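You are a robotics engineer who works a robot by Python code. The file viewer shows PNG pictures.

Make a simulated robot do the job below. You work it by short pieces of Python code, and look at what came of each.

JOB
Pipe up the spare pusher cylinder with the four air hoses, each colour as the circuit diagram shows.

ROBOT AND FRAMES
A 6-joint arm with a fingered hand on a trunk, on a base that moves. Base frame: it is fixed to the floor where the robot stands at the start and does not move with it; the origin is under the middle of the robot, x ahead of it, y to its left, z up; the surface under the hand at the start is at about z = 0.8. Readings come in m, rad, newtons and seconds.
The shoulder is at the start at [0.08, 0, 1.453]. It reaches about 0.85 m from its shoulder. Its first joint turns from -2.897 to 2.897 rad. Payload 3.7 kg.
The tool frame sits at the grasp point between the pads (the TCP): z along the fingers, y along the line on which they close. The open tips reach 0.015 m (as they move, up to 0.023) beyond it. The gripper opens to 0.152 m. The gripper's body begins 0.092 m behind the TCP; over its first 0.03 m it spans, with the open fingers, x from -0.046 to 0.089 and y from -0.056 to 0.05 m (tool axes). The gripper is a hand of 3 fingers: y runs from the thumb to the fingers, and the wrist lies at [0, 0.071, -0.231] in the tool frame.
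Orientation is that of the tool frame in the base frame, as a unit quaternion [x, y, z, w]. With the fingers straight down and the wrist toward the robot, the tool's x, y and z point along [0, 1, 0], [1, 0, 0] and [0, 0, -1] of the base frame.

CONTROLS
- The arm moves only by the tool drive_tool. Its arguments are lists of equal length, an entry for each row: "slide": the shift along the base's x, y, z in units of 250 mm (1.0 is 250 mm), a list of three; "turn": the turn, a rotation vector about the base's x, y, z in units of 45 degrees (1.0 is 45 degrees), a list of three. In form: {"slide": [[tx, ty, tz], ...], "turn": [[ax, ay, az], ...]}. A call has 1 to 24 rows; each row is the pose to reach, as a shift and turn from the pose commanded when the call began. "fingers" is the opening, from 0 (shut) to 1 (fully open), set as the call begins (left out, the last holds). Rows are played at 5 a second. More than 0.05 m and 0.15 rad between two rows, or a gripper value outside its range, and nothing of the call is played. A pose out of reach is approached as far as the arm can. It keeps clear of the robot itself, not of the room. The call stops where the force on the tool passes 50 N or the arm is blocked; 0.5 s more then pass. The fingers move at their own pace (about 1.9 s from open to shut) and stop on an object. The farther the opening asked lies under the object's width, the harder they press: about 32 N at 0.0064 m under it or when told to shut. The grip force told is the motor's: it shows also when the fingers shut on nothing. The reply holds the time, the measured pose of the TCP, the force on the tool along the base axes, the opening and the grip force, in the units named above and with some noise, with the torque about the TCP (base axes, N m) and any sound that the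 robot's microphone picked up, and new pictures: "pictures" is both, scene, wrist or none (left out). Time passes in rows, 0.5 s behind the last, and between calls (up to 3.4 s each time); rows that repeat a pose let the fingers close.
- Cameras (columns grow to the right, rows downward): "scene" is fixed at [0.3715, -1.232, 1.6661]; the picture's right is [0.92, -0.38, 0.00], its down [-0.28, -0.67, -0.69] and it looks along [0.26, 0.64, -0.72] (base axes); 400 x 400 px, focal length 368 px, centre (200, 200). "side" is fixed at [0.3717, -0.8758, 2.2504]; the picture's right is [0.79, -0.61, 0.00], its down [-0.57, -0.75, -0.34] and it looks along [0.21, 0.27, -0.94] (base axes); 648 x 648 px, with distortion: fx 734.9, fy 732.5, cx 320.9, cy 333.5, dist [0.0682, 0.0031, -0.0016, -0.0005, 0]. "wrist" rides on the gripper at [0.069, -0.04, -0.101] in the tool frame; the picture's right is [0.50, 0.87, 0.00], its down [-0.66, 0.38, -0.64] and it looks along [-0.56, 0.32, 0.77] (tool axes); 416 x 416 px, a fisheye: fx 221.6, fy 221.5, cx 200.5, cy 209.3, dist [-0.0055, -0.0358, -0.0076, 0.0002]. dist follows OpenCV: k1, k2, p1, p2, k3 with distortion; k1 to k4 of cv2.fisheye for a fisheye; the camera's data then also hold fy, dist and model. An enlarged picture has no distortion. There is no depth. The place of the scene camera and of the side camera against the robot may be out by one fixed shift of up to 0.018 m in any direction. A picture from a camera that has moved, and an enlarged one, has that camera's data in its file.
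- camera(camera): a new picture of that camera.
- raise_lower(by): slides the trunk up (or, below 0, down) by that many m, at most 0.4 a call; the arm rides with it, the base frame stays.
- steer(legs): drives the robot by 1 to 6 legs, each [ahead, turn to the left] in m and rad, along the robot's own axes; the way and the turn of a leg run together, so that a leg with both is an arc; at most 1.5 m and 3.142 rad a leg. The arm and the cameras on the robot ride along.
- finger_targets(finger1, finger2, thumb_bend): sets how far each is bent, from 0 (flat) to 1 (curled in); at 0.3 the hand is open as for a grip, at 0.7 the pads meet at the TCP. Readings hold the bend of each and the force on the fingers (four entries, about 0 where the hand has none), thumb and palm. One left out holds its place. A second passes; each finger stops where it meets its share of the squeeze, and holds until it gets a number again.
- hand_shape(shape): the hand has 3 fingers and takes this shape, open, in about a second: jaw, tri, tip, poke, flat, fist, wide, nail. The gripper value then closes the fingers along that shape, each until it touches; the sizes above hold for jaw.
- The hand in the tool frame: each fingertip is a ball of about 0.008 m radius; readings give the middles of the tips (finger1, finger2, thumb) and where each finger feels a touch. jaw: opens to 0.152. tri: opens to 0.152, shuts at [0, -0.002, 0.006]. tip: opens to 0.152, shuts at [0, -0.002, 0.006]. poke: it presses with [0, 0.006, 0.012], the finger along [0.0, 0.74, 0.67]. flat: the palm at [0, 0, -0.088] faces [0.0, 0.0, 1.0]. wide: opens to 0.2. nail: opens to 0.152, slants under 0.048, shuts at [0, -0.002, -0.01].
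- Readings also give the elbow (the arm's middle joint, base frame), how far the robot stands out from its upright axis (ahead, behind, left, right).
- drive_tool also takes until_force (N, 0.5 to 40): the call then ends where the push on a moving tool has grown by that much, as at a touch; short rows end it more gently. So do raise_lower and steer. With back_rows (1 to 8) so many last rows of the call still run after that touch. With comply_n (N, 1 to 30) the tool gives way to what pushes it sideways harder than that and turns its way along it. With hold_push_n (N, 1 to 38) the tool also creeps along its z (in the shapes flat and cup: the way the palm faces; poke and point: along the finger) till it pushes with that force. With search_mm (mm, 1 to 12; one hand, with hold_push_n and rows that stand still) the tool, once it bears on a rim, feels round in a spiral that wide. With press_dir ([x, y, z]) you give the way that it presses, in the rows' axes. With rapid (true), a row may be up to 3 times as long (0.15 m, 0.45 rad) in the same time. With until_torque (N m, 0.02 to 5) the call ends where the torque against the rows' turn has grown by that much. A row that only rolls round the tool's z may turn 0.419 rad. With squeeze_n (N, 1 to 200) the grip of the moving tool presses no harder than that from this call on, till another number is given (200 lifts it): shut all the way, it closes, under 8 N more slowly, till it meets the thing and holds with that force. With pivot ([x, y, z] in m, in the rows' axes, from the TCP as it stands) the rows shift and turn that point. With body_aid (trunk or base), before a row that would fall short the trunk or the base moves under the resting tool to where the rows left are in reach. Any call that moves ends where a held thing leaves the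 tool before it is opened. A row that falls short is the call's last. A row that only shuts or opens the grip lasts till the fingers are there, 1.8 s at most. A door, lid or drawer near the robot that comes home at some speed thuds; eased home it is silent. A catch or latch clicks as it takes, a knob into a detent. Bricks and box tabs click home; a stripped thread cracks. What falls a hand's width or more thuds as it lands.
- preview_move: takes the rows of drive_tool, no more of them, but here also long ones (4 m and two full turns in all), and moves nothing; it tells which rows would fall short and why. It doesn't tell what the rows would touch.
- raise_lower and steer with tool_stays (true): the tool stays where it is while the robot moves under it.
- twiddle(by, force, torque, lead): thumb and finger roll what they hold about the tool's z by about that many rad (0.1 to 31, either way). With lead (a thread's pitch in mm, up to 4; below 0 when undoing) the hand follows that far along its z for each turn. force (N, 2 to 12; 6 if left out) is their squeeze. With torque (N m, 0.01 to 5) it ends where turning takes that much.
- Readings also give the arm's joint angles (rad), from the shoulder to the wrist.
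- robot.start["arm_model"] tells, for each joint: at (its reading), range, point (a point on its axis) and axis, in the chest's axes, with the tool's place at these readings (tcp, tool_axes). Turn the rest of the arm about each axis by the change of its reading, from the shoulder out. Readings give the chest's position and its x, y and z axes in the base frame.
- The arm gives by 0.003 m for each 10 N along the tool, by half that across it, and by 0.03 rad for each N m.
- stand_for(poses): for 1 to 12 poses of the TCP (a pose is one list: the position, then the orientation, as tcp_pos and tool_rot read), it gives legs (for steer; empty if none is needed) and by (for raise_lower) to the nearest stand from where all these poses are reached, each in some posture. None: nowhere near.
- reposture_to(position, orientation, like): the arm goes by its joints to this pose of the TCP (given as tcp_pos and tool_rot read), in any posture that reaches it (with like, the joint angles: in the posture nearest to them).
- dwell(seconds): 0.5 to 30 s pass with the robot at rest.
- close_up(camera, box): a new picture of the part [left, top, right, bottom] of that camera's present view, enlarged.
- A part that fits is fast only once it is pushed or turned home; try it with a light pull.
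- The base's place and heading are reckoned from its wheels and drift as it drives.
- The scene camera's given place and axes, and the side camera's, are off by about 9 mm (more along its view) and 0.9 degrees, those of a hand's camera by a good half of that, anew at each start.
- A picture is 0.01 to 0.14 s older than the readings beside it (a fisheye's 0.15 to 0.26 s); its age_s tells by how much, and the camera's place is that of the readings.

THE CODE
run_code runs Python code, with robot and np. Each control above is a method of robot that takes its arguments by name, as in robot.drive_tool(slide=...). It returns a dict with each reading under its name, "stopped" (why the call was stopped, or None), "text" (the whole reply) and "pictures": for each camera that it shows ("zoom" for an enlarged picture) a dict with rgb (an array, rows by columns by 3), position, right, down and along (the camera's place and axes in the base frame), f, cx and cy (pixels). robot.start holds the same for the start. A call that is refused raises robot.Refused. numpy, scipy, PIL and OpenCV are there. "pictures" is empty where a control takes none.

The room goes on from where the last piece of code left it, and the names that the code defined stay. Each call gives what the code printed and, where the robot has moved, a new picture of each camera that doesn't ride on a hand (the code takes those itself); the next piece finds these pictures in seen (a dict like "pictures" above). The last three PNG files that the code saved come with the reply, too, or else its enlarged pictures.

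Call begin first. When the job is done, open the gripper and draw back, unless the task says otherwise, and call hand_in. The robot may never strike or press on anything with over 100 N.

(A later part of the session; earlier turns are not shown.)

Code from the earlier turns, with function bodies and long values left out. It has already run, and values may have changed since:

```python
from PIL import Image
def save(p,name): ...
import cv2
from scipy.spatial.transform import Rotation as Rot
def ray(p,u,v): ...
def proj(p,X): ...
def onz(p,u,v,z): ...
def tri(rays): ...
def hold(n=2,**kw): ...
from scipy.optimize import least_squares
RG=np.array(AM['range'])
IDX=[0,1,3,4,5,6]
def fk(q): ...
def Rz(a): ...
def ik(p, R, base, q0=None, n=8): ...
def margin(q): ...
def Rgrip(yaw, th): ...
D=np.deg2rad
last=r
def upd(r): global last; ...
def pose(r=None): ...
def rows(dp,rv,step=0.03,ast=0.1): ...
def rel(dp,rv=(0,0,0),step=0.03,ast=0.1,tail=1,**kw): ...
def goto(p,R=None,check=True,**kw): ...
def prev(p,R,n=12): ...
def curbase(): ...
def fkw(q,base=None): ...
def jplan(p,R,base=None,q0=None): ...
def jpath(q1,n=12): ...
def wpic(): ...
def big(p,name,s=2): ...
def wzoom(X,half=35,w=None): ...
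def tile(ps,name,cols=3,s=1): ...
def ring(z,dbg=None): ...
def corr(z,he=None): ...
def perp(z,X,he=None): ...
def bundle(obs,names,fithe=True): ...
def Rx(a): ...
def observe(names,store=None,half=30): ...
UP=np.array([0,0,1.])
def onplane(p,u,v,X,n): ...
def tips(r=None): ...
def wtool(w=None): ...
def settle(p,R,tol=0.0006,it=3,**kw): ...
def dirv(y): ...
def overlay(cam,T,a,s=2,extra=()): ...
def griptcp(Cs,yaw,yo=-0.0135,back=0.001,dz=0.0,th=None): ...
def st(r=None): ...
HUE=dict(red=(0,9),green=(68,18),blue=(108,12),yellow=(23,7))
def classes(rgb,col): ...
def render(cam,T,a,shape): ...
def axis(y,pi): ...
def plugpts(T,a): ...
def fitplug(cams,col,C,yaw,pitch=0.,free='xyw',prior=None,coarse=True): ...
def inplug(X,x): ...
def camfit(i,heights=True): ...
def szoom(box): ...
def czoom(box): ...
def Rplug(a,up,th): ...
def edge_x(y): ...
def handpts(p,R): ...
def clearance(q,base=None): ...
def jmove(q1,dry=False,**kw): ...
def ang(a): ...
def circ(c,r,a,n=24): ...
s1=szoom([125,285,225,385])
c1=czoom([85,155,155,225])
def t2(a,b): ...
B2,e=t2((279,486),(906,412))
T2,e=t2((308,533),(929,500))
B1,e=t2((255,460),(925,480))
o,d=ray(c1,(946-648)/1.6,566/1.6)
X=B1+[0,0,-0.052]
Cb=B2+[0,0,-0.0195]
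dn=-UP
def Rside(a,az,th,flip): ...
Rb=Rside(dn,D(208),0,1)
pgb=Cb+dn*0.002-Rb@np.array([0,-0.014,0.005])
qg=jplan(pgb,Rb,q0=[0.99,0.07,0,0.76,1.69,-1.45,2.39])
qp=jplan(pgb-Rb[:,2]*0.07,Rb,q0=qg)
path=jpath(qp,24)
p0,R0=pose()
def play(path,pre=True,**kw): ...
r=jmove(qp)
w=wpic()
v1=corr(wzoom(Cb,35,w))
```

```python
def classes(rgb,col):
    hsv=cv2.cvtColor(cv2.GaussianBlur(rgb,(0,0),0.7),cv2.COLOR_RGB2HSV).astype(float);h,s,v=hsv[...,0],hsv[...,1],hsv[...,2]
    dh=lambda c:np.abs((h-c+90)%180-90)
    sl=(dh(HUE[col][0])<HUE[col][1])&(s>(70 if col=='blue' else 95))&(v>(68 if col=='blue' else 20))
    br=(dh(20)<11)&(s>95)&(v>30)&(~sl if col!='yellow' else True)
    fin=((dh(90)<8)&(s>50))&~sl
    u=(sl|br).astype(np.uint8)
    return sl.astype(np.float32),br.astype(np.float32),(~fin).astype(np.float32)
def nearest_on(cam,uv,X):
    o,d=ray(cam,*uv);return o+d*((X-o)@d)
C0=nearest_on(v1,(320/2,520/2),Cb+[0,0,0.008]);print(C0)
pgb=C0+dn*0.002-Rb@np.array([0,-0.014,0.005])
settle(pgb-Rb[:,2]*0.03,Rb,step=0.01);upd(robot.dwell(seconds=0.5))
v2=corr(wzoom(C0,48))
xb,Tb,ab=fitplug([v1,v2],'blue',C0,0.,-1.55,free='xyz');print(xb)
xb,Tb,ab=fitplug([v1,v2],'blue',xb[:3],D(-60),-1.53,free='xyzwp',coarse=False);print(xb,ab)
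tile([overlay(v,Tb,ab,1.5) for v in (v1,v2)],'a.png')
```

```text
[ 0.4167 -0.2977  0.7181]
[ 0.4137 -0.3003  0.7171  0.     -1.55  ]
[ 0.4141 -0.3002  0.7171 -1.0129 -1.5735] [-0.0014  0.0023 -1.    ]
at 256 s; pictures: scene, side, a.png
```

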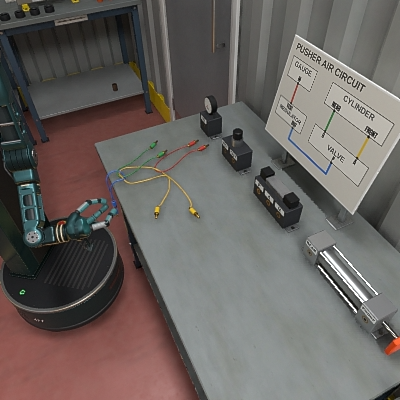

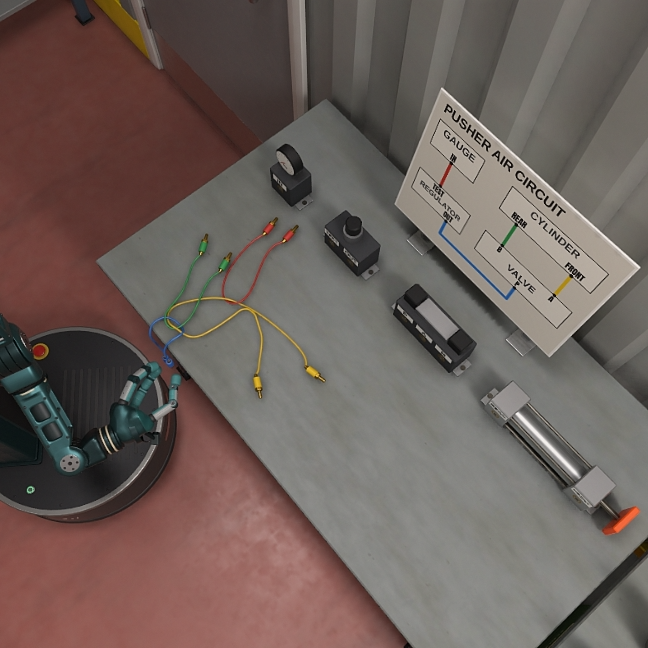

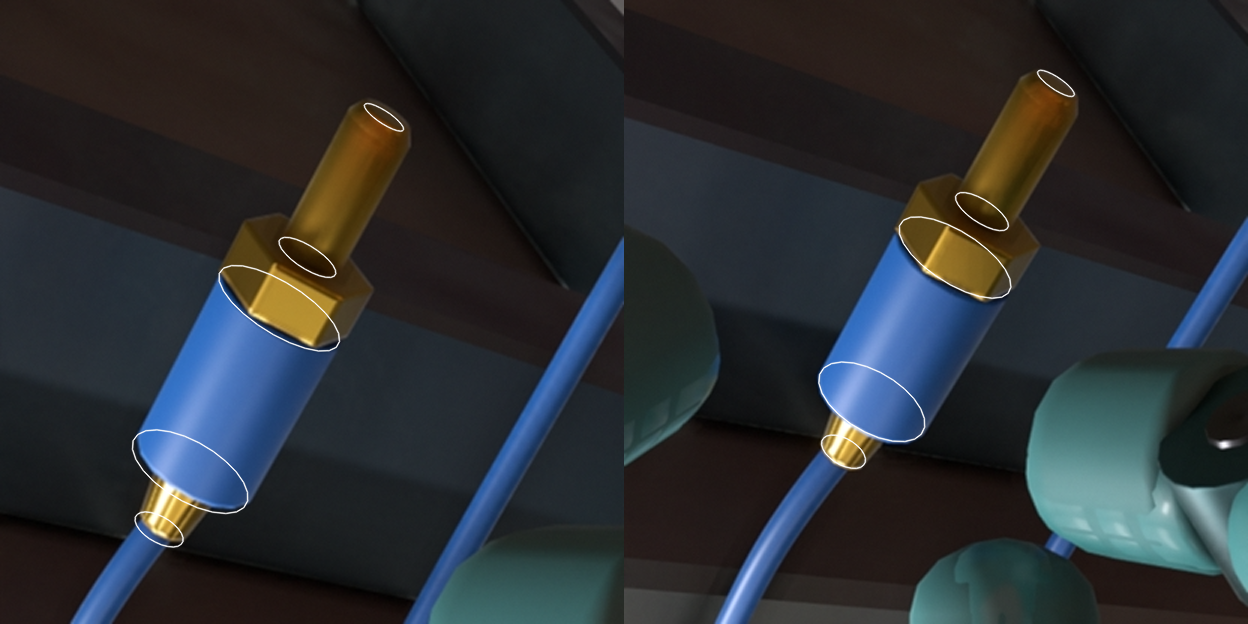

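```python
Cg=xb[:3]+ab*0.0025
settle(Cg-Rb@np.array([0,-0.015,0.0065]),Rb,step=0.008)
upd(robot.finger_targets(finger1=0.695,finger2=0.695,thumb_bend=0.58))
settle(Cg-Rb@np.array([0,-0.0108,0.0065]),Rb,step=0.004);st()
vs=[corr(wzoom(Cg,48))]
for tb in [0.61,0.625,0.635,0.645,0.652]:
    r=upd(robot.finger_targets(thumb_bend=tb));st()
    if r['finger forces'][4]>4.5: break
vs.append(corr(wzoom(Cg,48)))
xg,Tg,ag=fitplug(vs[-1:],'blue',xb[:3],xb[3],xb[4],free='xyzwp',coarse=False,prior=lambda x:float((((x[:3]-xb[:3])/0.003)**2).sum()))
p,R=pose();print('in tool',R.T@(xg[:3]-p),R.T@ag)
tile([overlay(vs[0],Tb,ab,1.5,tips()),overlay(vs[1],Tg,ag,1.5,tips())],'a.png')
```

```text
p [0.4033, -0.2937, 0.7157] F [-0.17, -0.17, 0.13] T [0.01, 0.01, 0.0] grip 0.0 bend [0.69, 0.69, 0.57] ff [0.0, 0.0, 0.0, 0.0, 0.0, 0.1] 
  tips [[0.009, 0.005, 0.006], [-0.0098, 0.0052, 0.0052], [-0.0003, -0.0336, 0.0054]] touch None
p [0.4033, -0.2935, 0.7157] F [-0.15, -0.1, -0.27] T [0.0, 0.0, 0.01] grip 0.1 bend [0.69, 0.69, 0.61] ff [0.0, 0.1, 0.0, 0.0, 0.1, 0.1] 
  tips [[0.009, 0.005, 0.006], [-0.0098, 0.0052, 0.0052], [0.0011, -0.0252, 0.0061]] touch None
p [0.4033, -0.2936, 0.7157] F [-0.32, -0.03, -0.21] T [-0.01, 0.02, 0.01] grip 0.2 bend [0.69, 0.69, 0.62] ff [0.1, 0.1, 0.0, 0.1, 0.3, 0.0] 
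  tips [[0.009, 0.005, 0.006], [-0.0098, 0.0052, 0.0052], [0.0, -0.0236, 0.0064]] touch None
p [0.4033, -0.2936, 0.7157] F [-0.15, 0.1, 0.27] T [-0.01, 0.02, 0.0] grip 3.4 bend [0.69, 0.69, 0.63] ff [1.5, 2.0, 0.1, 0.1, 2.8, 0.0] 
  tips [[0.009, 0.005, 0.006], [-0.0092, 0.0055, 0.0067], [-0.0003, -0.0212, 0.0062]] touch [[0.0079, -0.0021, 0.0069], [-0.0049, 0.0003, 0.0072], [0.0007, -0.0155, 0.0068]]
p [0.4033, -0.2935, 0.7157] F [0.12, -0.12, 0.07] T [0.05, 0.01, -0.01] grip 5.1 bend [0.68, 0.68, 0.65] ff [2.7, 2.2, 0.0, 0.0, 4.9, 0.1] 
  tips [[0.0094, 0.0056, 0.0065], [-0.0103, 0.0049, 0.0072], [-0.0004, -0.0194, 0.007]] touch [[0.0089, -0.0014, 0.0078], [-0.0083, -0.0005, 0.0078], [0.0012, -0.0145, 0.0079]]
in tool [ 0.0015 -0.0076  0.0113] [ 0.9858 -0.1612  0.0463]
at 268 s; pictures: scene, side, a.png
```

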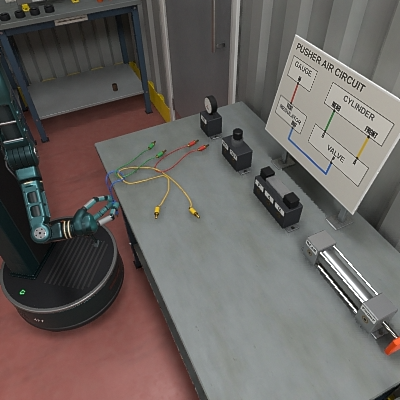

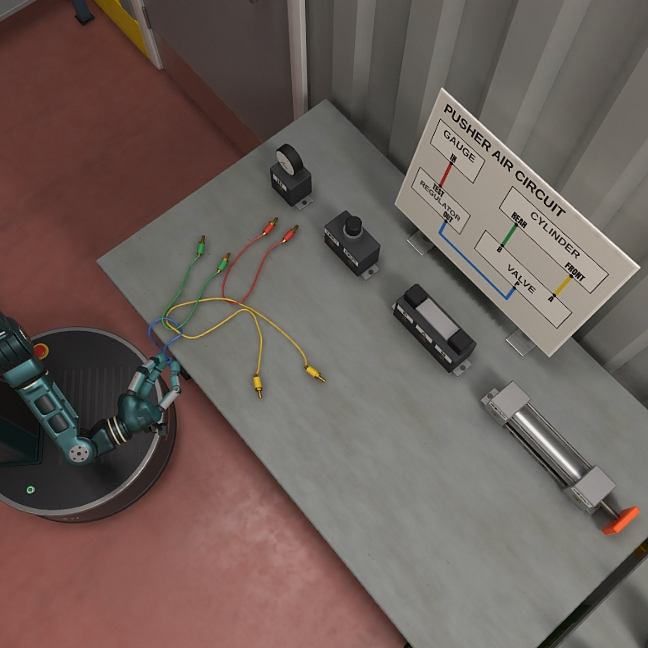

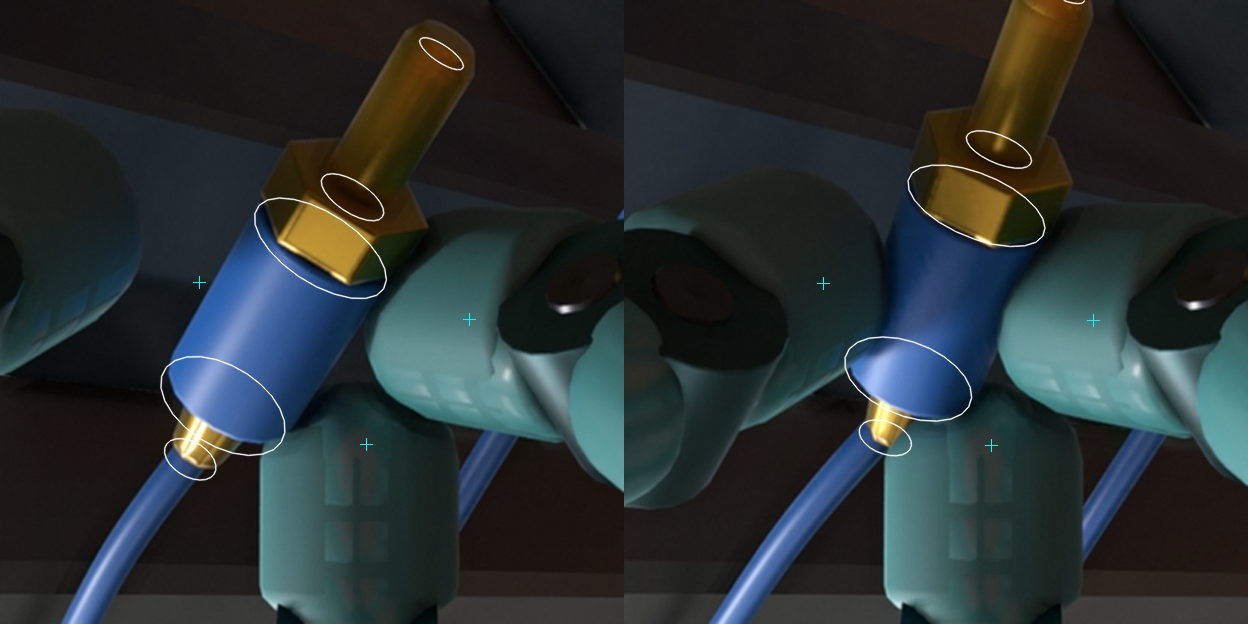

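```python
def inhand(col,Ct,at,half=55,show=None,free='xyzwp',sig=0.003):
    p,R=pose();C=p+R@Ct;a=R@at
    v=corr(wzoom(C+a*0.006,half))
    x,T,a=fitplug([v],col,C,*ang(a),free=free,coarse=True,prior=lambda x:float((((x[:3]-C)/sig)**2).sum()))
    return R.T@(x[:3]-p),R.T@a,overlay(v,T,a,1.3,tips())
Ct,at=np.array([0.0015,-0.0076,0.009]),np.array([0.986,-0.16,0.04]);ims=[]
for i in range(3):
    r=upd(robot.dwell(seconds=1.0));st();c_,a_,im=inhand('blue',Ct,at);print(c_,a_);ims.append(im)
tile(ims,'a.png')
```

```text
p [0.4033, -0.2936, 0.7157] F [-0.15, 0.26, 0.0] T [0.0, -0.02, -0.04] grip 5.0 bend [0.68, 0.68, 0.65] ff [2.9, 2.3, 0.0, 0.1, 4.9, 0.0] 
  tips [[0.0094, 0.0056, 0.0065], [-0.009, 0.0046, 0.0073], [-0.0004, -0.0194, 0.007]] touch [[0.0095, -0.0005, 0.0082], [-0.0074, 0.0004, 0.0078], [0.0007, -0.014, 0.0079]]
[ 0.0018 -0.0076  0.011 ] [ 0.9854 -0.1614  0.055 ]
p [0.4033, -0.2935, 0.7157] F [-0.16, 0.14, 0.35] T [0.03, 0.01, 0.03] grip 4.9 bend [0.68, 0.68, 0.65] ff [2.8, 2.2, 0.0, 0.0, 4.9, 0.1] 
  tips [[0.0094, 0.0056, 0.0065], [-0.009, 0.0046, 0.0073], [-0.0004, -0.0194, 0.007]] touch [[0.0096, -0.0005, 0.0081], [-0.0079, 0.0006, 0.0081], [0.0011, -0.0147, 0.0084]]
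[ 0.0019 -0.0073  0.0105] [ 0.9817 -0.1722  0.0816]
p [0.4033, -0.2936, 0.7157] F [-0.16, 0.19, 0.39] T [-0.01, 0.02, 0.03] grip 4.8 bend [0.68, 0.68, 0.65] ff [2.9, 2.3, 0.1, 0.1, 4.9, 0.0] 
  tips [[0.0094, 0.0056, 0.0065], [-0.009, 0.0046, 0.0073], [-0.0004, -0.0194, 0.007]] touch [[0.0091, -0.0008, 0.0084], [-0.008, 0.0, 0.0081], [0.0002, -0.0136, 0.0077]]
[ 0.0017 -0.0073  0.0108] [ 0.9819 -0.1708  0.0813]
at 271 s; pictures: scene, side, a.png
```

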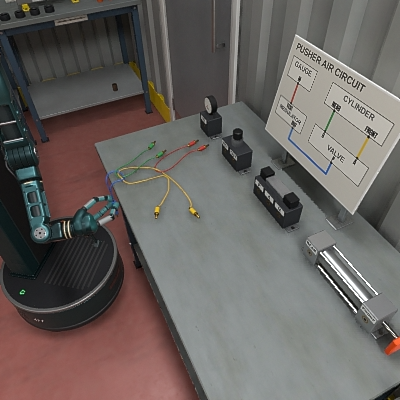

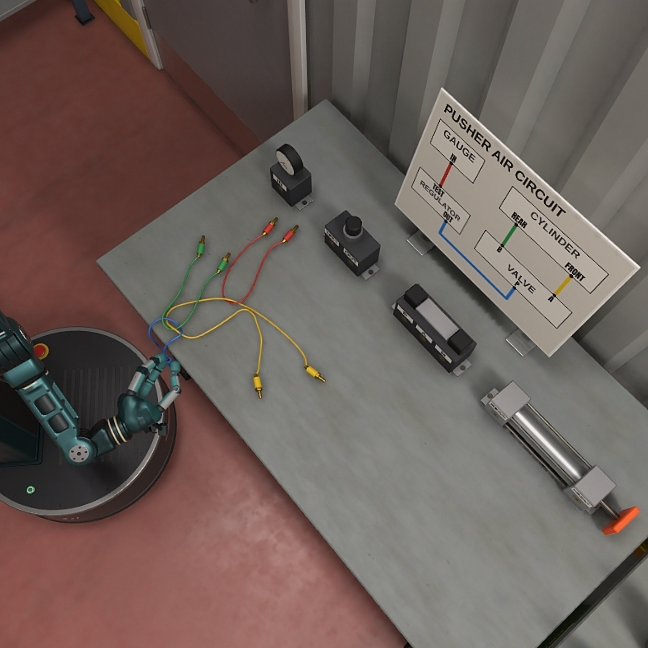

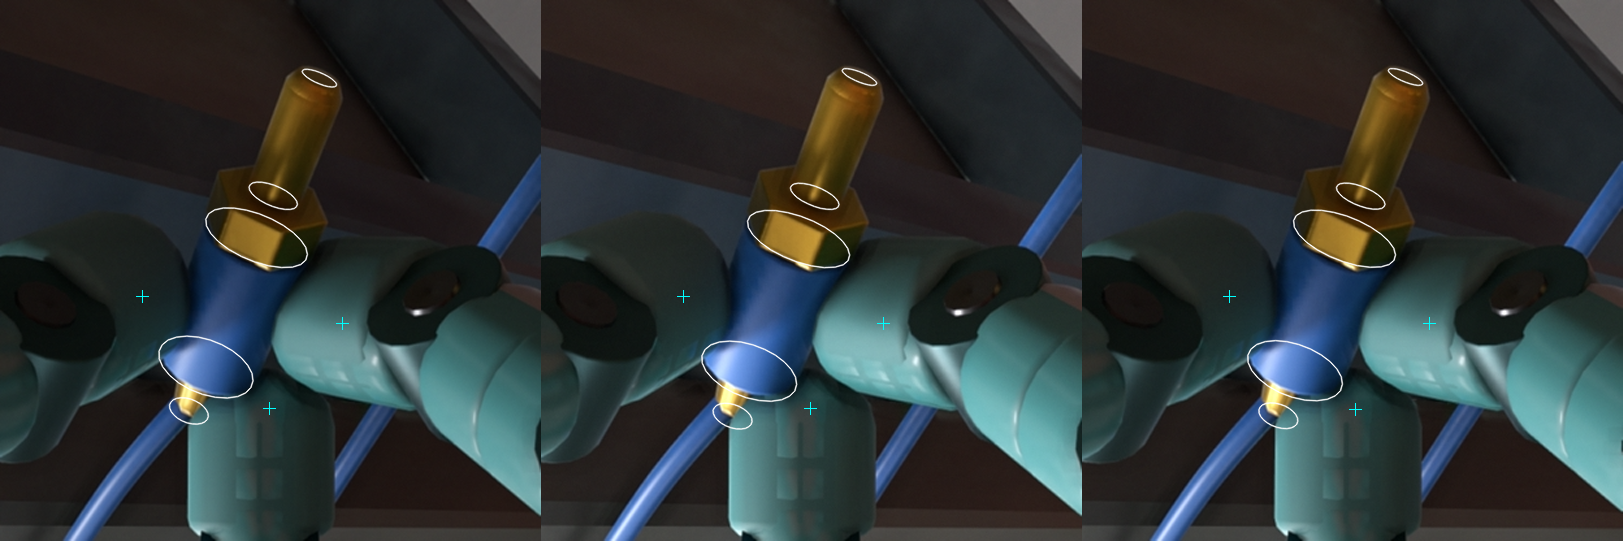

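```python
for X in [(0.60,-0.47,0.82),(0.68,-0.42,0.82)]:
  for psi in [-300,-270,-240,-210,-180,-150]:
    out=[]
    for cz in [1.25,1.33,1.41]:
        b=list(curbase());b[3]=cz
        s=ik(X,Rgrip(D(psi),0),b,n=5)
        out.append([(np.round(q[IDX],1).tolist(),round(float(margin(q)),2)) for q in s])
    print(X,psi,out)
```

```text
(0.6, -0.47, 0.82) -300 [[([0.1, 0.6, 1.4, 0.1, -1.3, 2.9], 0.05)], [([0.1, 0.6, 1.1, 0.2, -1.0, 2.9], 0.1)], [([0.1, 0.6, 0.6, 0.2, -0.6, 2.8], 0.2)]]
(0.6, -0.47, 0.82) -270 [[([0.2, 0.6, 1.3, 0.5, -1.4, 2.4], 0.61)], [([0.2, 0.6, 1.0, 0.5, -1.1, 2.2], 0.76)], []]
(0.6, -0.47, 0.82) -240 [[([0.2, 0.8, 1.0, 0.7, -1.6, 1.9], 0.41)], [([0.2, 0.8, 0.7, 0.7, -1.3, 1.7], 0.63)], []]
(0.6, -0.47, 0.82) -210 [[([0.2, 0.9, 0.6, 0.7, -1.8, 1.4], 0.23)], [], []]
(0.6, -0.47, 0.82) -180 [[], [], []]
(0.6, -0.47, 0.82) -150 [[], [], []]
(0.68, -0.42, 0.82) -300 [[], [], []]
(0.68, -0.42, 0.82) -270 [[([0.0, 0.7, 1.1, 0.4, -1.2, 2.5], 0.49)], [([0.0, 0.8, 0.7, 0.5, -0.9, 2.4], 0.65)], []]
(0.68, -0.42, 0.82) -240 [[([0.1, 0.9, 0.8, 0.6, -1.4, 1.9], 0.61)], [], []]
(0.68, -0.42, 0.82) -210 [[], [], []]
(0.68, -0.42, 0.82) -180 [[], [], []]
(0.68, -0.42, 0.82) -150 [[], [], []]
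at 271 s; pictures: none, as the robot has not moved
```

```python
def ikpos(X,qref,base=None,w=(0.3,0.3,0.3,1,1,1)):
    base=base or curbase()
    def f(x):
        q=np.zeros(7);q[IDX]=x
        return np.r_[(fkw(q,base)[0]-X)*300,(x-np.array(qref)[IDX])*w]
    s=least_squares(f,np.clip(np.array(qref)[IDX],RG[IDX,0]+0.16,RG[IDX,1]-0.16),bounds=(RG[IDX,0]+0.15,RG[IDX,1]-0.15))
    q=np.zeros(7);q[IDX]=s.x;return q
q0=np.array(last['joint angles']);qe=np.array([0.1,0.8,0,0.9,0.5,-1.3,2.2])
p,R=pose();W=[]
for X in [(0.385,-0.34,0.75),(0.385,-0.385,0.85)]:
    q=jplan(X,R,q0=W[-1] if W else q0);W.append(q);print(X,q,margin(q),clearance(q))
for X,t in [((0.43,-0.42,0.91),0.2),((0.50,-0.42,1.0),0.4),((0.54,-0.37,1.12),0.6),((0.57,-0.34,1.27),0.7)]:
    q=ikpos(np.array(X),W[1]*(1-t)+qe*t);W.append(q);pp,RR,_=fkw(q);print(X,q,round(margin(q),2),clearance(q),'z',RR[:,2],'plug',RR[:,0])
```

```text
(0.385, -0.34, 0.75) [ 1.1128  0.0525  0.      1.0312  1.5976 -1.4985  2.6523] 0.34970189109586647 (np.float64(0.024), np.float64(0.189))
Traceback (most recent call last):
  File "code52", line 12, in <module>
    q=jplan(X,R,q0=W[-1] if W else q0);W.append(q);print(X,q,margin(q),clearance(q))
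                                                             ~~~~~~^^^
  File "code7", line 29, in margin
    def margin(q): return np.minimum(q-RG[:,0],RG[:,1]-q)[IDX].min()
                                     ~^~~~~~~~
TypeError: unsupported operand type(s) for -: 'NoneType' and 'float'
at 271 s; pictures: none, as the robot has not moved
```

```python
W=[];qq=q0
for X,t in [((0.388,-0.34,0.75),0.0),((0.385,-0.385,0.85),0.1),((0.43,-0.42,0.91),0.25),((0.50,-0.42,1.0),0.4),((0.54,-0.37,1.12),0.6),((0.57,-0.34,1.27),0.7)]:
    q=ikpos(np.array(X),q0*(1-t)+qe*t);W.append(q);pp,RR,_=fkw(q);print(pp,q,round(margin(q),2),clearance(q),'z',RR[:,2],'plug',RR[:,0])
    print('   mid',fkw((q+qq)/2)[0],clearance((q+qq)/2));qq=q
```

```text
[ 0.388 -0.34   0.75 ] [ 1.1131  0.0144  0.      1.0876  1.6633 -1.4906  2.5083] 0.49 (np.float64(0.023), np.float64(0.187)) z [ 0.8991  0.4327 -0.066 ] plug [ 0.0065 -0.1639 -0.9865]
   mid [ 0.3959 -0.318   0.7324] (np.float64(0.013), np.float64(0.182))
[ 0.385 -0.385  0.85 ] [ 1.0884 -0.0074  0.      1.7126  1.6139 -1.5095  2.5093] 0.49 (np.float64(0.054), np.float64(0.188)) z [ 0.8508  0.3345 -0.4052] plug [-0.0726 -0.689  -0.7211]
   mid [ 0.3855 -0.3693  0.796 ] (np.float64(0.027), np.float64(0.189))
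[ 0.43 -0.42  0.91] [ 0.8941  0.1215  0.      1.9711  1.4475 -1.4714  2.4628] 0.54 (np.float64(0.077), np.float64(0.183)) z [ 0.7422  0.1848 -0.6442] plug [-0.0726 -0.9334 -0.3514]
   mid [ 0.4057 -0.4044  0.8763] (np.float64(0.059), np.float64(0.187))
[ 0.5  -0.42  1.  ] [ 0.6475  0.2549  0.      2.2253  1.268  -1.4274  2.41  ] 0.34 (np.float64(0.172), np.float64(0.162)) z [ 0.721  -0.0587 -0.6905] plug [ 0.0178 -0.9945  0.1031]
   mid [ 0.4646 -0.4248  0.951 ] (np.float64(0.122), np.float64(0.174))
[ 0.54 -0.37  1.12] [ 0.5223  0.4344  0.      2.4156  1.3264 -1.4264  2.4499] 0.15 (np.float64(0.278), np.float64(0.148)) z [ 0.8384 -0.1001 -0.5358] plug [ 0.145  -0.9066  0.3962]
   mid [ 0.5231 -0.4005  1.0621] (np.float64(0.226), np.float64(0.154))
[ 0.57 -0.34  1.27] [ 0.4328  0.8112  0.      2.4156  1.3741 -1.4129  2.4744] 0.15 (np.float64(0.418), np.float64(0.181)) z [ 0.9379 -0.1073 -0.33  ] plug [ 0.154  -0.7235  0.6729]
   mid [ 0.5589 -0.3618  1.1952] (np.float64(0.347), np.float64(0.156))
at 271 s; pictures: none, as the robot has not moved
```

```python
def jmove(q1,dry=False,step=0.035,ast=0.11,**kw):
    q0=np.array(last['joint angles'],float);n=2
    while True:
        path=jpath(q1,n);pp=[fkw(q0)[:2]]+path
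        if all(np.linalg.norm(a[0]-b[0])<step and Rot.from_matrix(a[1]@b[1].T).magnitude()<ast for a,b in zip(pp,pp[1:])): break
        n+=2
    if dry:
        for i in np.linspace(0,1,7)[1:]: print(fkw(q0+(q1-q0)*i)[0],clearance(q0+(q1-q0)*i))
        return
    return play(path,**kw)
fr=[]
rel((-0.012,-0.005,0.003),step=0.004)
for q in W[:3]:
    r=jmove(q,step=0.007,ast=0.04);st();fr.append(czoom([75,135,195,255]))
tile(fr,'a.png',3,1.3);save(szoom([115,235,315,435]),'b.png')
```

```text
p [0.3887, -0.3386, 0.7496] F [-0.3, -0.2, 0.7] T [-0.01, 0.0, -0.01] grip 4.7 bend [0.68, 0.68, 0.65] ff [2.8, 2.3, 0.1, 0.0, 4.7, 0.0] 
  tips [[0.0094, 0.0056, 0.0065], [-0.009, 0.0046, 0.0073], [-0.0004, -0.0194, 0.007]] touch [[0.0087, -0.0008, 0.0081], [-0.0078, -0.001, 0.0076], [0.002, -0.0144, 0.0077]]
p [0.3857, -0.3857, 0.849] F [0.8, 0.4, -0.3] T [-0.01, 0.01, 0.03] grip 5.3 bend [0.68, 0.68, 0.65] ff [2.8, 2.3, 0.1, 0.1, 4.8, 0.0] 
  tips [[0.0094, 0.0056, 0.0065], [-0.009, 0.0046, 0.0073], [-0.0004, -0.0194, 0.007]] touch [[0.0084, -0.0012, 0.0075], [-0.0077, -0.0008, 0.0089], [0.0013, -0.0128, 0.0083]]
p [0.4295, -0.4195, 0.9111] F [0.8, -0.3, -0.4] T [-0.02, 0.0, -0.04] grip 4.9 bend [0.68, 0.68, 0.65] ff [2.9, 2.2, 0.0, 0.0, 4.7, 0.1] 
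  tips [[0.0094, 0.0056, 0.0065], [-0.009, 0.0046, 0.0073], [-0.0004, -0.0194, 0.007]] touch [[0.0088, -0.0012, 0.0079], [-0.0085, -0.0012, 0.0085], [0.0014, -0.013, 0.0083]]
at 282 s; pictures: scene, side, a.png, b.png
```

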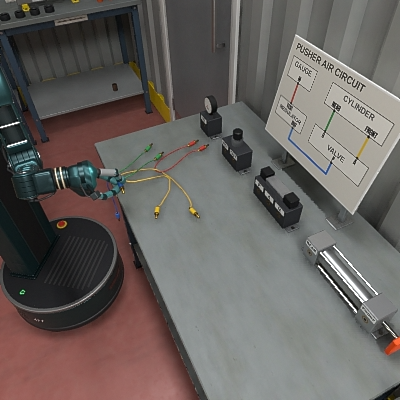

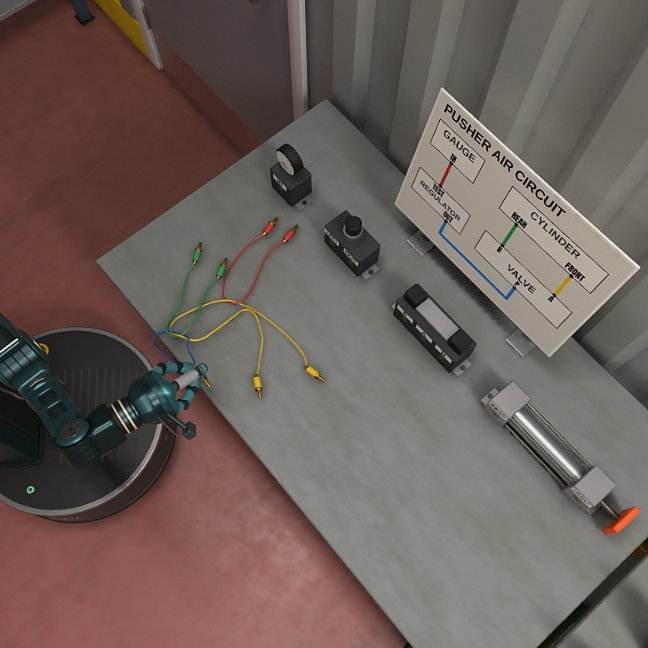

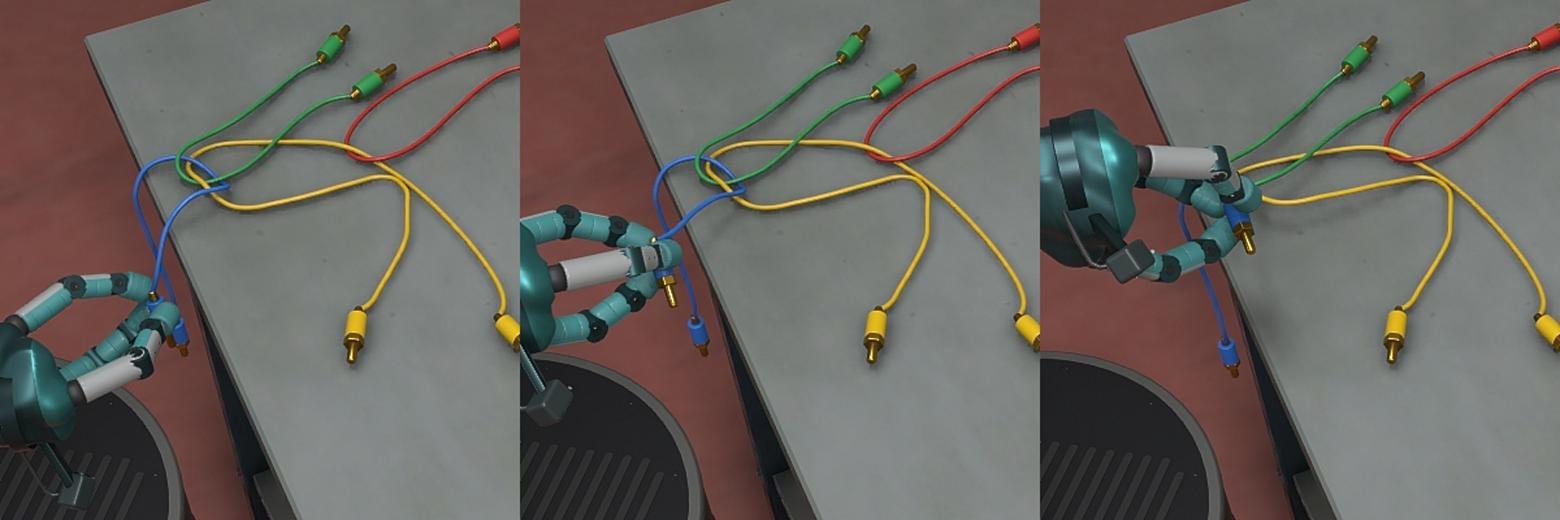

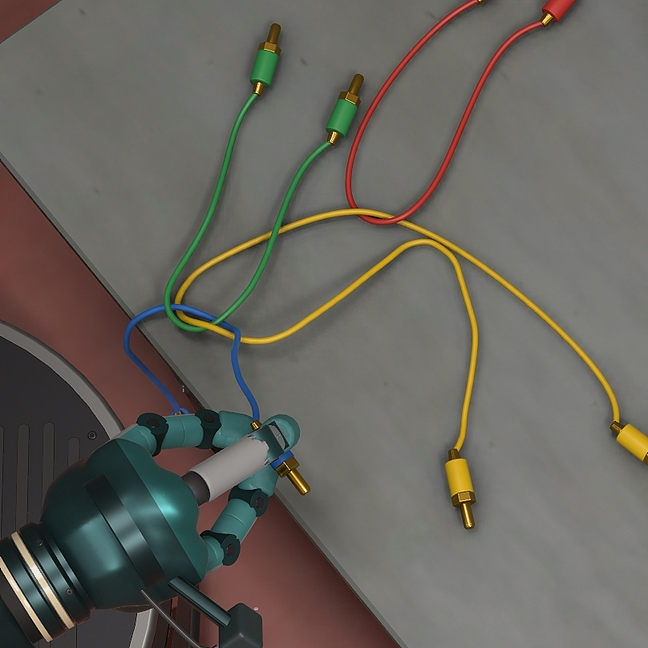

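```python
fr=[]
for q in W[3:5]:
    r=jmove(q,step=0.007,ast=0.04);st();fr.append(czoom([75,95,215,235]))
tile(fr,'a.png',2,1.8);save(szoom([115,235,315,435]),'b.png');big(wpic(),'c.png')
```

```text
p [0.4992, -0.4205, 0.9995] F [0.4, 0.0, -0.8] T [0.01, 0.03, 0.01] grip 4.9 bend [0.68, 0.68, 0.65] ff [2.9, 2.1, 0.1, 0.0, 4.7, 0.0] 
  tips [[0.0094, 0.0056, 0.0065], [-0.0103, 0.006, 0.0066], [-0.0004, -0.0194, 0.007]] touch [[0.009, -0.001, 0.0079], [-0.0079, -0.0009, 0.009], [0.0002, -0.0128, 0.0085]]
p [0.5417, -0.3698, 1.1208] F [0.1, -0.4, -0.6] T [-0.02, 0.04, 0.0] grip 4.8 bend [0.68, 0.68, 0.65] ff [3.0, 2.0, 0.0, 0.0, 4.8, 0.0] 
  tips [[0.0094, 0.0056, 0.0065], [-0.0103, 0.006, 0.0066], [-0.0004, -0.0194, 0.007]] touch [[0.0086, -0.0005, 0.0072], [-0.0079, -0.0008, 0.0092], [0.0012, -0.0128, 0.0076]]
at 295 s; pictures: scene, side, a.png, b.png, c.png
```

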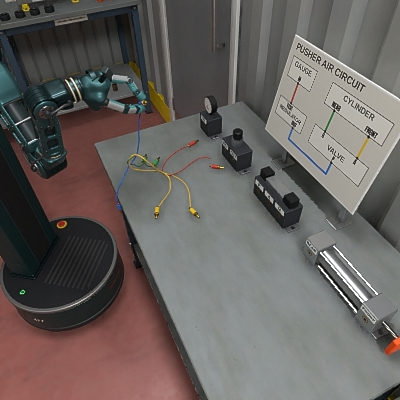

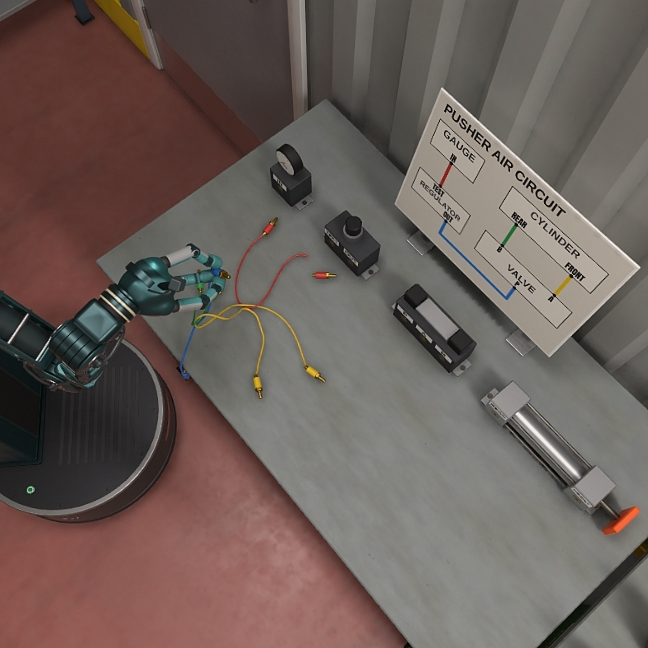

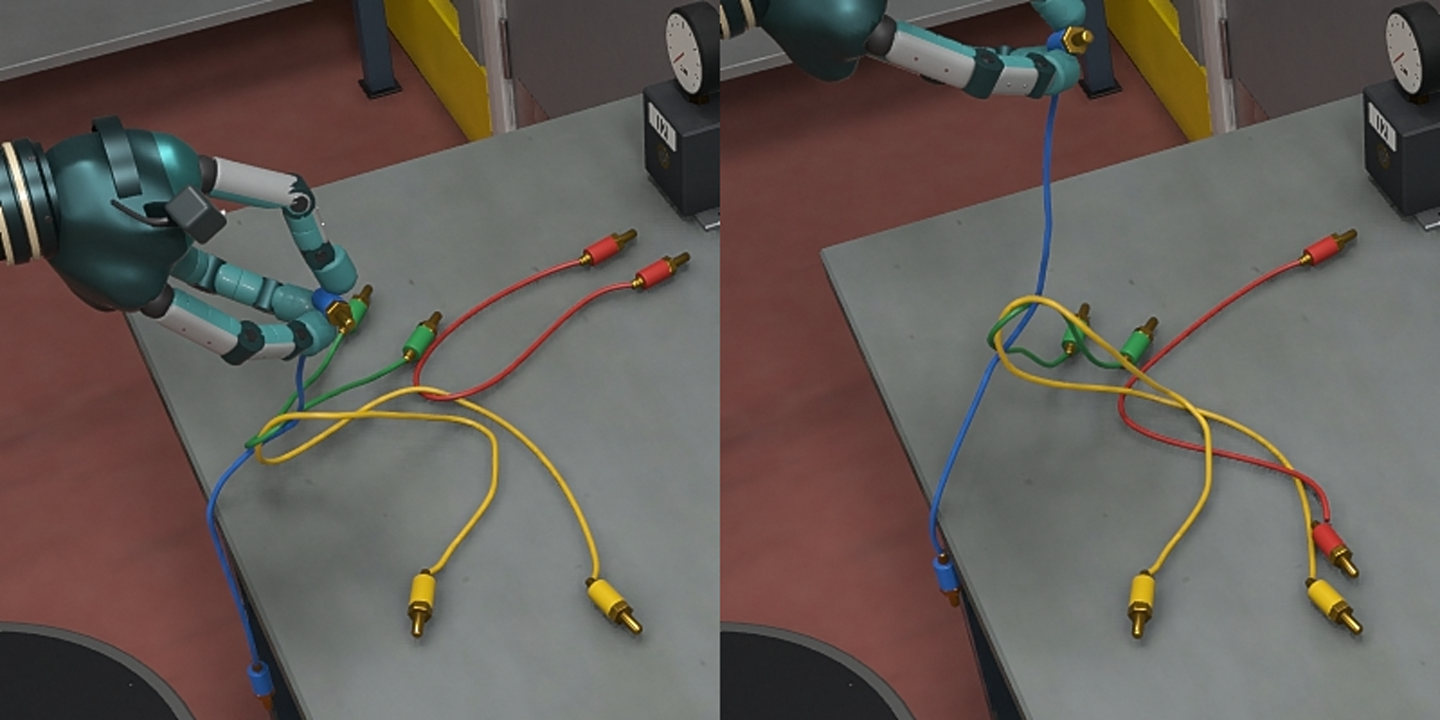

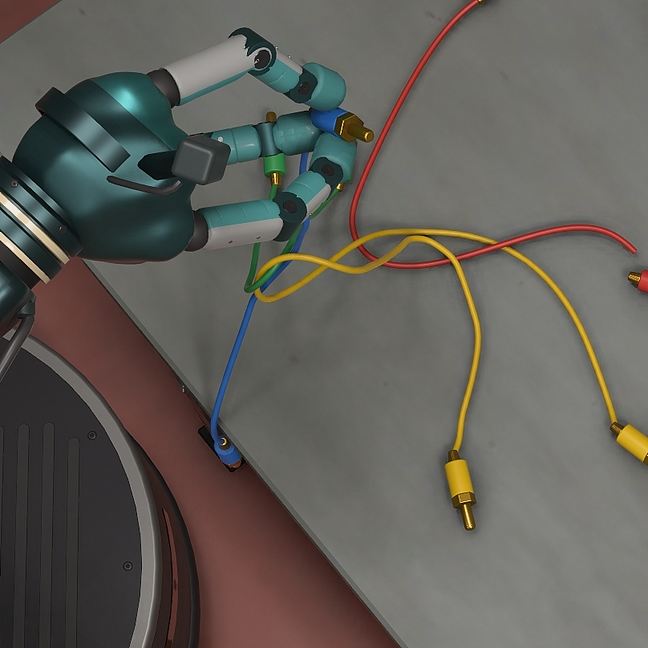

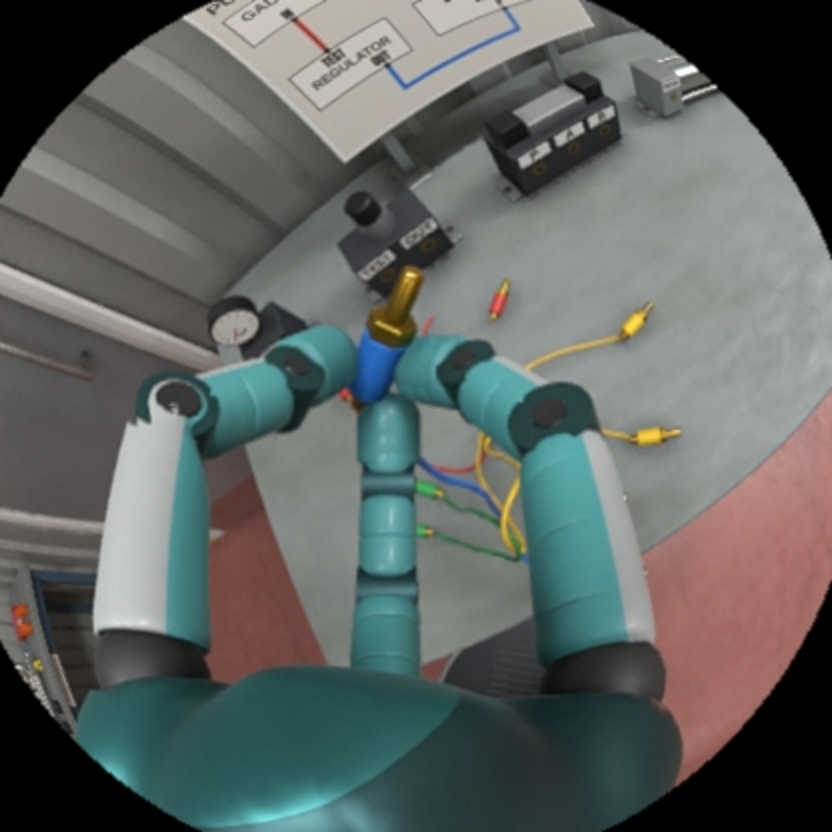

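```python
r=upd(robot.dwell(seconds=1.0));st()
tile([czoom([75,85,245,255])],'a.png',1,2.2);save(szoom([135,205,375,445]),'b.png')
```

```text
p [0.5417, -0.3699, 1.1205] F [-0.24, -0.14, -0.5] T [-0.02, 0.01, 0.0] grip 4.7 bend [0.68, 0.68, 0.65] ff [3.0, 2.0, 0.1, 0.0, 4.8, 0.1] 
  tips [[0.0094, 0.0056, 0.0065], [-0.0103, 0.006, 0.0066], [-0.0004, -0.0194, 0.007]] touch [[0.0088, -0.0007, 0.0076], [-0.0084, -0.0017, 0.009], [0.0019, -0.0133, 0.0074]]
at 299 s; pictures: scene, side, a.png, b.png
```

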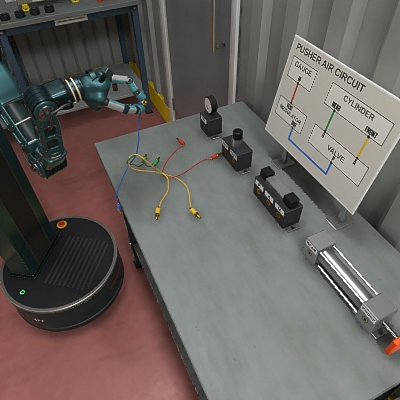

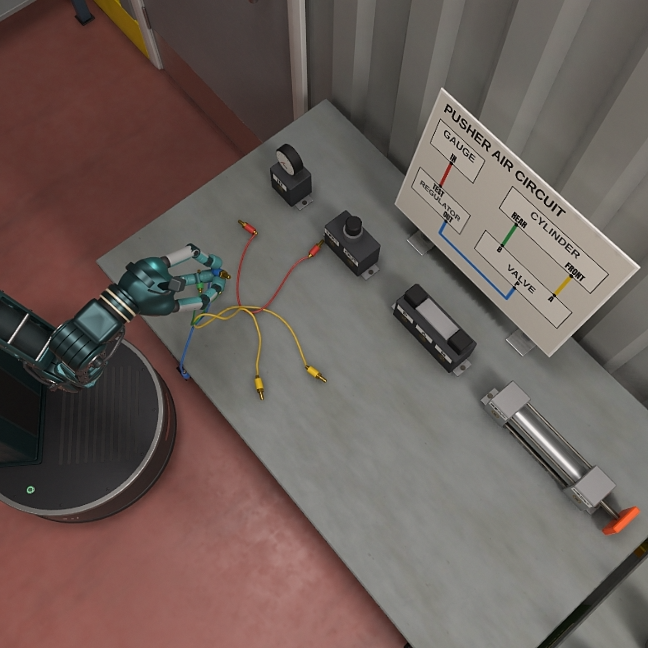

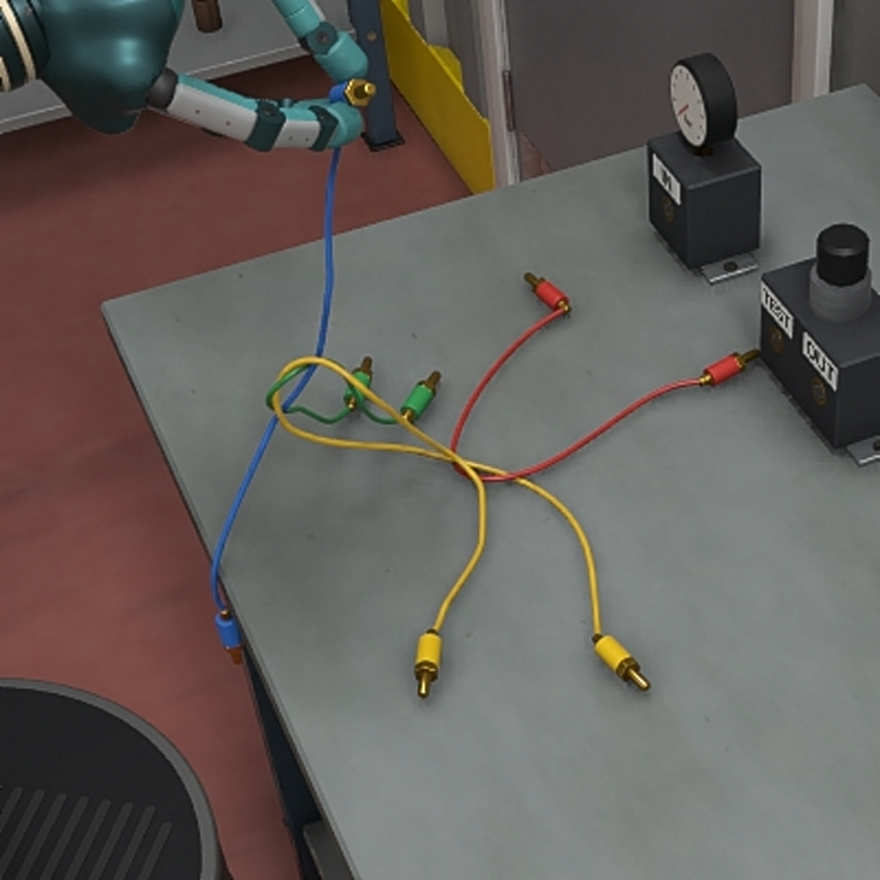

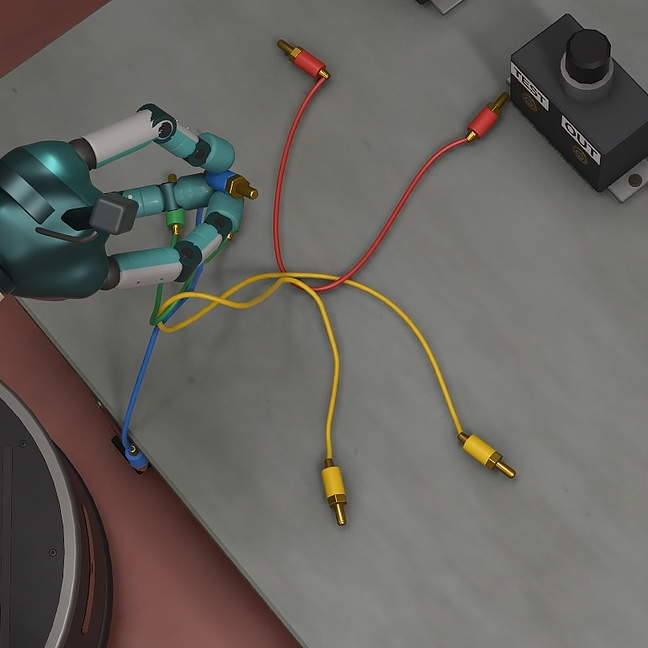

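```python
q0=np.array(last['joint angles']);fr=[]
for X,t in [((0.58,-0.38,1.20),0.2),((0.65,-0.40,1.21),0.4),((0.71,-0.42,1.19),0.6)]:
    q=ikpos(np.array(X),q0*(1-t)+qe*t);pp,RR,_=fkw(q);print(pp,q,round(margin(q),2),clearance(q),'z',RR[:,2],'plug',RR[:,0])
    r=jmove(q,step=0.007,ast=0.04);st();fr.append(czoom([95,65,255,225]))
    if max(r['finger forces'])<2 or r['stopped']: break
tile(fr,'a.png',3,1.3)
```

```text
[ 0.58 -0.38  1.2 ] [ 0.3982  0.6218  0.      2.4117  1.1677 -1.3903  2.4031] 0.15 (np.float64(0.351), np.float64(0.147)) z [ 0.8818 -0.2387 -0.4068] plug [ 0.0543 -0.8055  0.5901]
p [0.5804, -0.3793, 1.1993] F [-0.3, -0.2, -0.2] T [0.04, 0.01, 0.0] grip 4.9 bend [0.68, 0.68, 0.65] ff [3.0, 2.0, 0.0, 0.0, 4.6, 0.1] 
  tips [[0.0094, 0.0056, 0.0065], [-0.0103, 0.006, 0.0066], [-0.0004, -0.0194, 0.007]] touch [[0.0093, -0.0017, 0.0073], [-0.008, -0.0009, 0.0095], [0.0008, -0.0133, 0.0079]]
[ 0.65 -0.4   1.21] [ 0.2495  0.7534  0.      2.1736  1.0073 -1.3693  2.3545] 0.39 (np.float64(0.362), np.float64(0.155)) z [ 0.8525 -0.2441 -0.4623] plug [ 0.0727 -0.8203  0.5672]
p [0.6494, -0.402, 1.2118] F [-0.5, 0.1, -0.9] T [-0.01, 0.04, 0.04] grip 4.7 bend [0.68, 0.68, 0.65] ff [3.0, 2.0, 0.0, 0.0, 4.6, 0.0] 
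  tips [[0.0094, 0.0056, 0.0065], [-0.0103, 0.006, 0.0066], [-0.0004, -0.0194, 0.007]] touch [[0.0092, -0.0005, 0.0079], [-0.0078, -0.0005, 0.0088], [0.0007, -0.0133, 0.0081]]
[ 0.71 -0.42  1.19] [ 0.1394  0.8469  0.      1.9254  0.8453 -1.3526  2.3067] 0.64 (np.float64(0.345), np.float64(0.171)) z [ 0.7772 -0.2699 -0.5684] plug [ 0.0971 -0.8411  0.5321]
p [0.7103, -0.4185, 1.1886] F [-0.2, -0.4, 0.0] T [0.01, -0.01, -0.03] grip 4.6 bend [0.68, 0.68, 0.65] ff [2.9, 1.9, 0.1, 0.0, 4.7, 0.1] 
  tips [[0.0094, 0.0056, 0.0065], [-0.0103, 0.006, 0.0066], [-0.0006, -0.0188, 0.0062]] touch [[0.0089, -0.0006, 0.0086], [-0.008, -0.0006, 0.0088], [0.0012, -0.0137, 0.0084]]
at 308 s; pictures: scene, side, a.png
```

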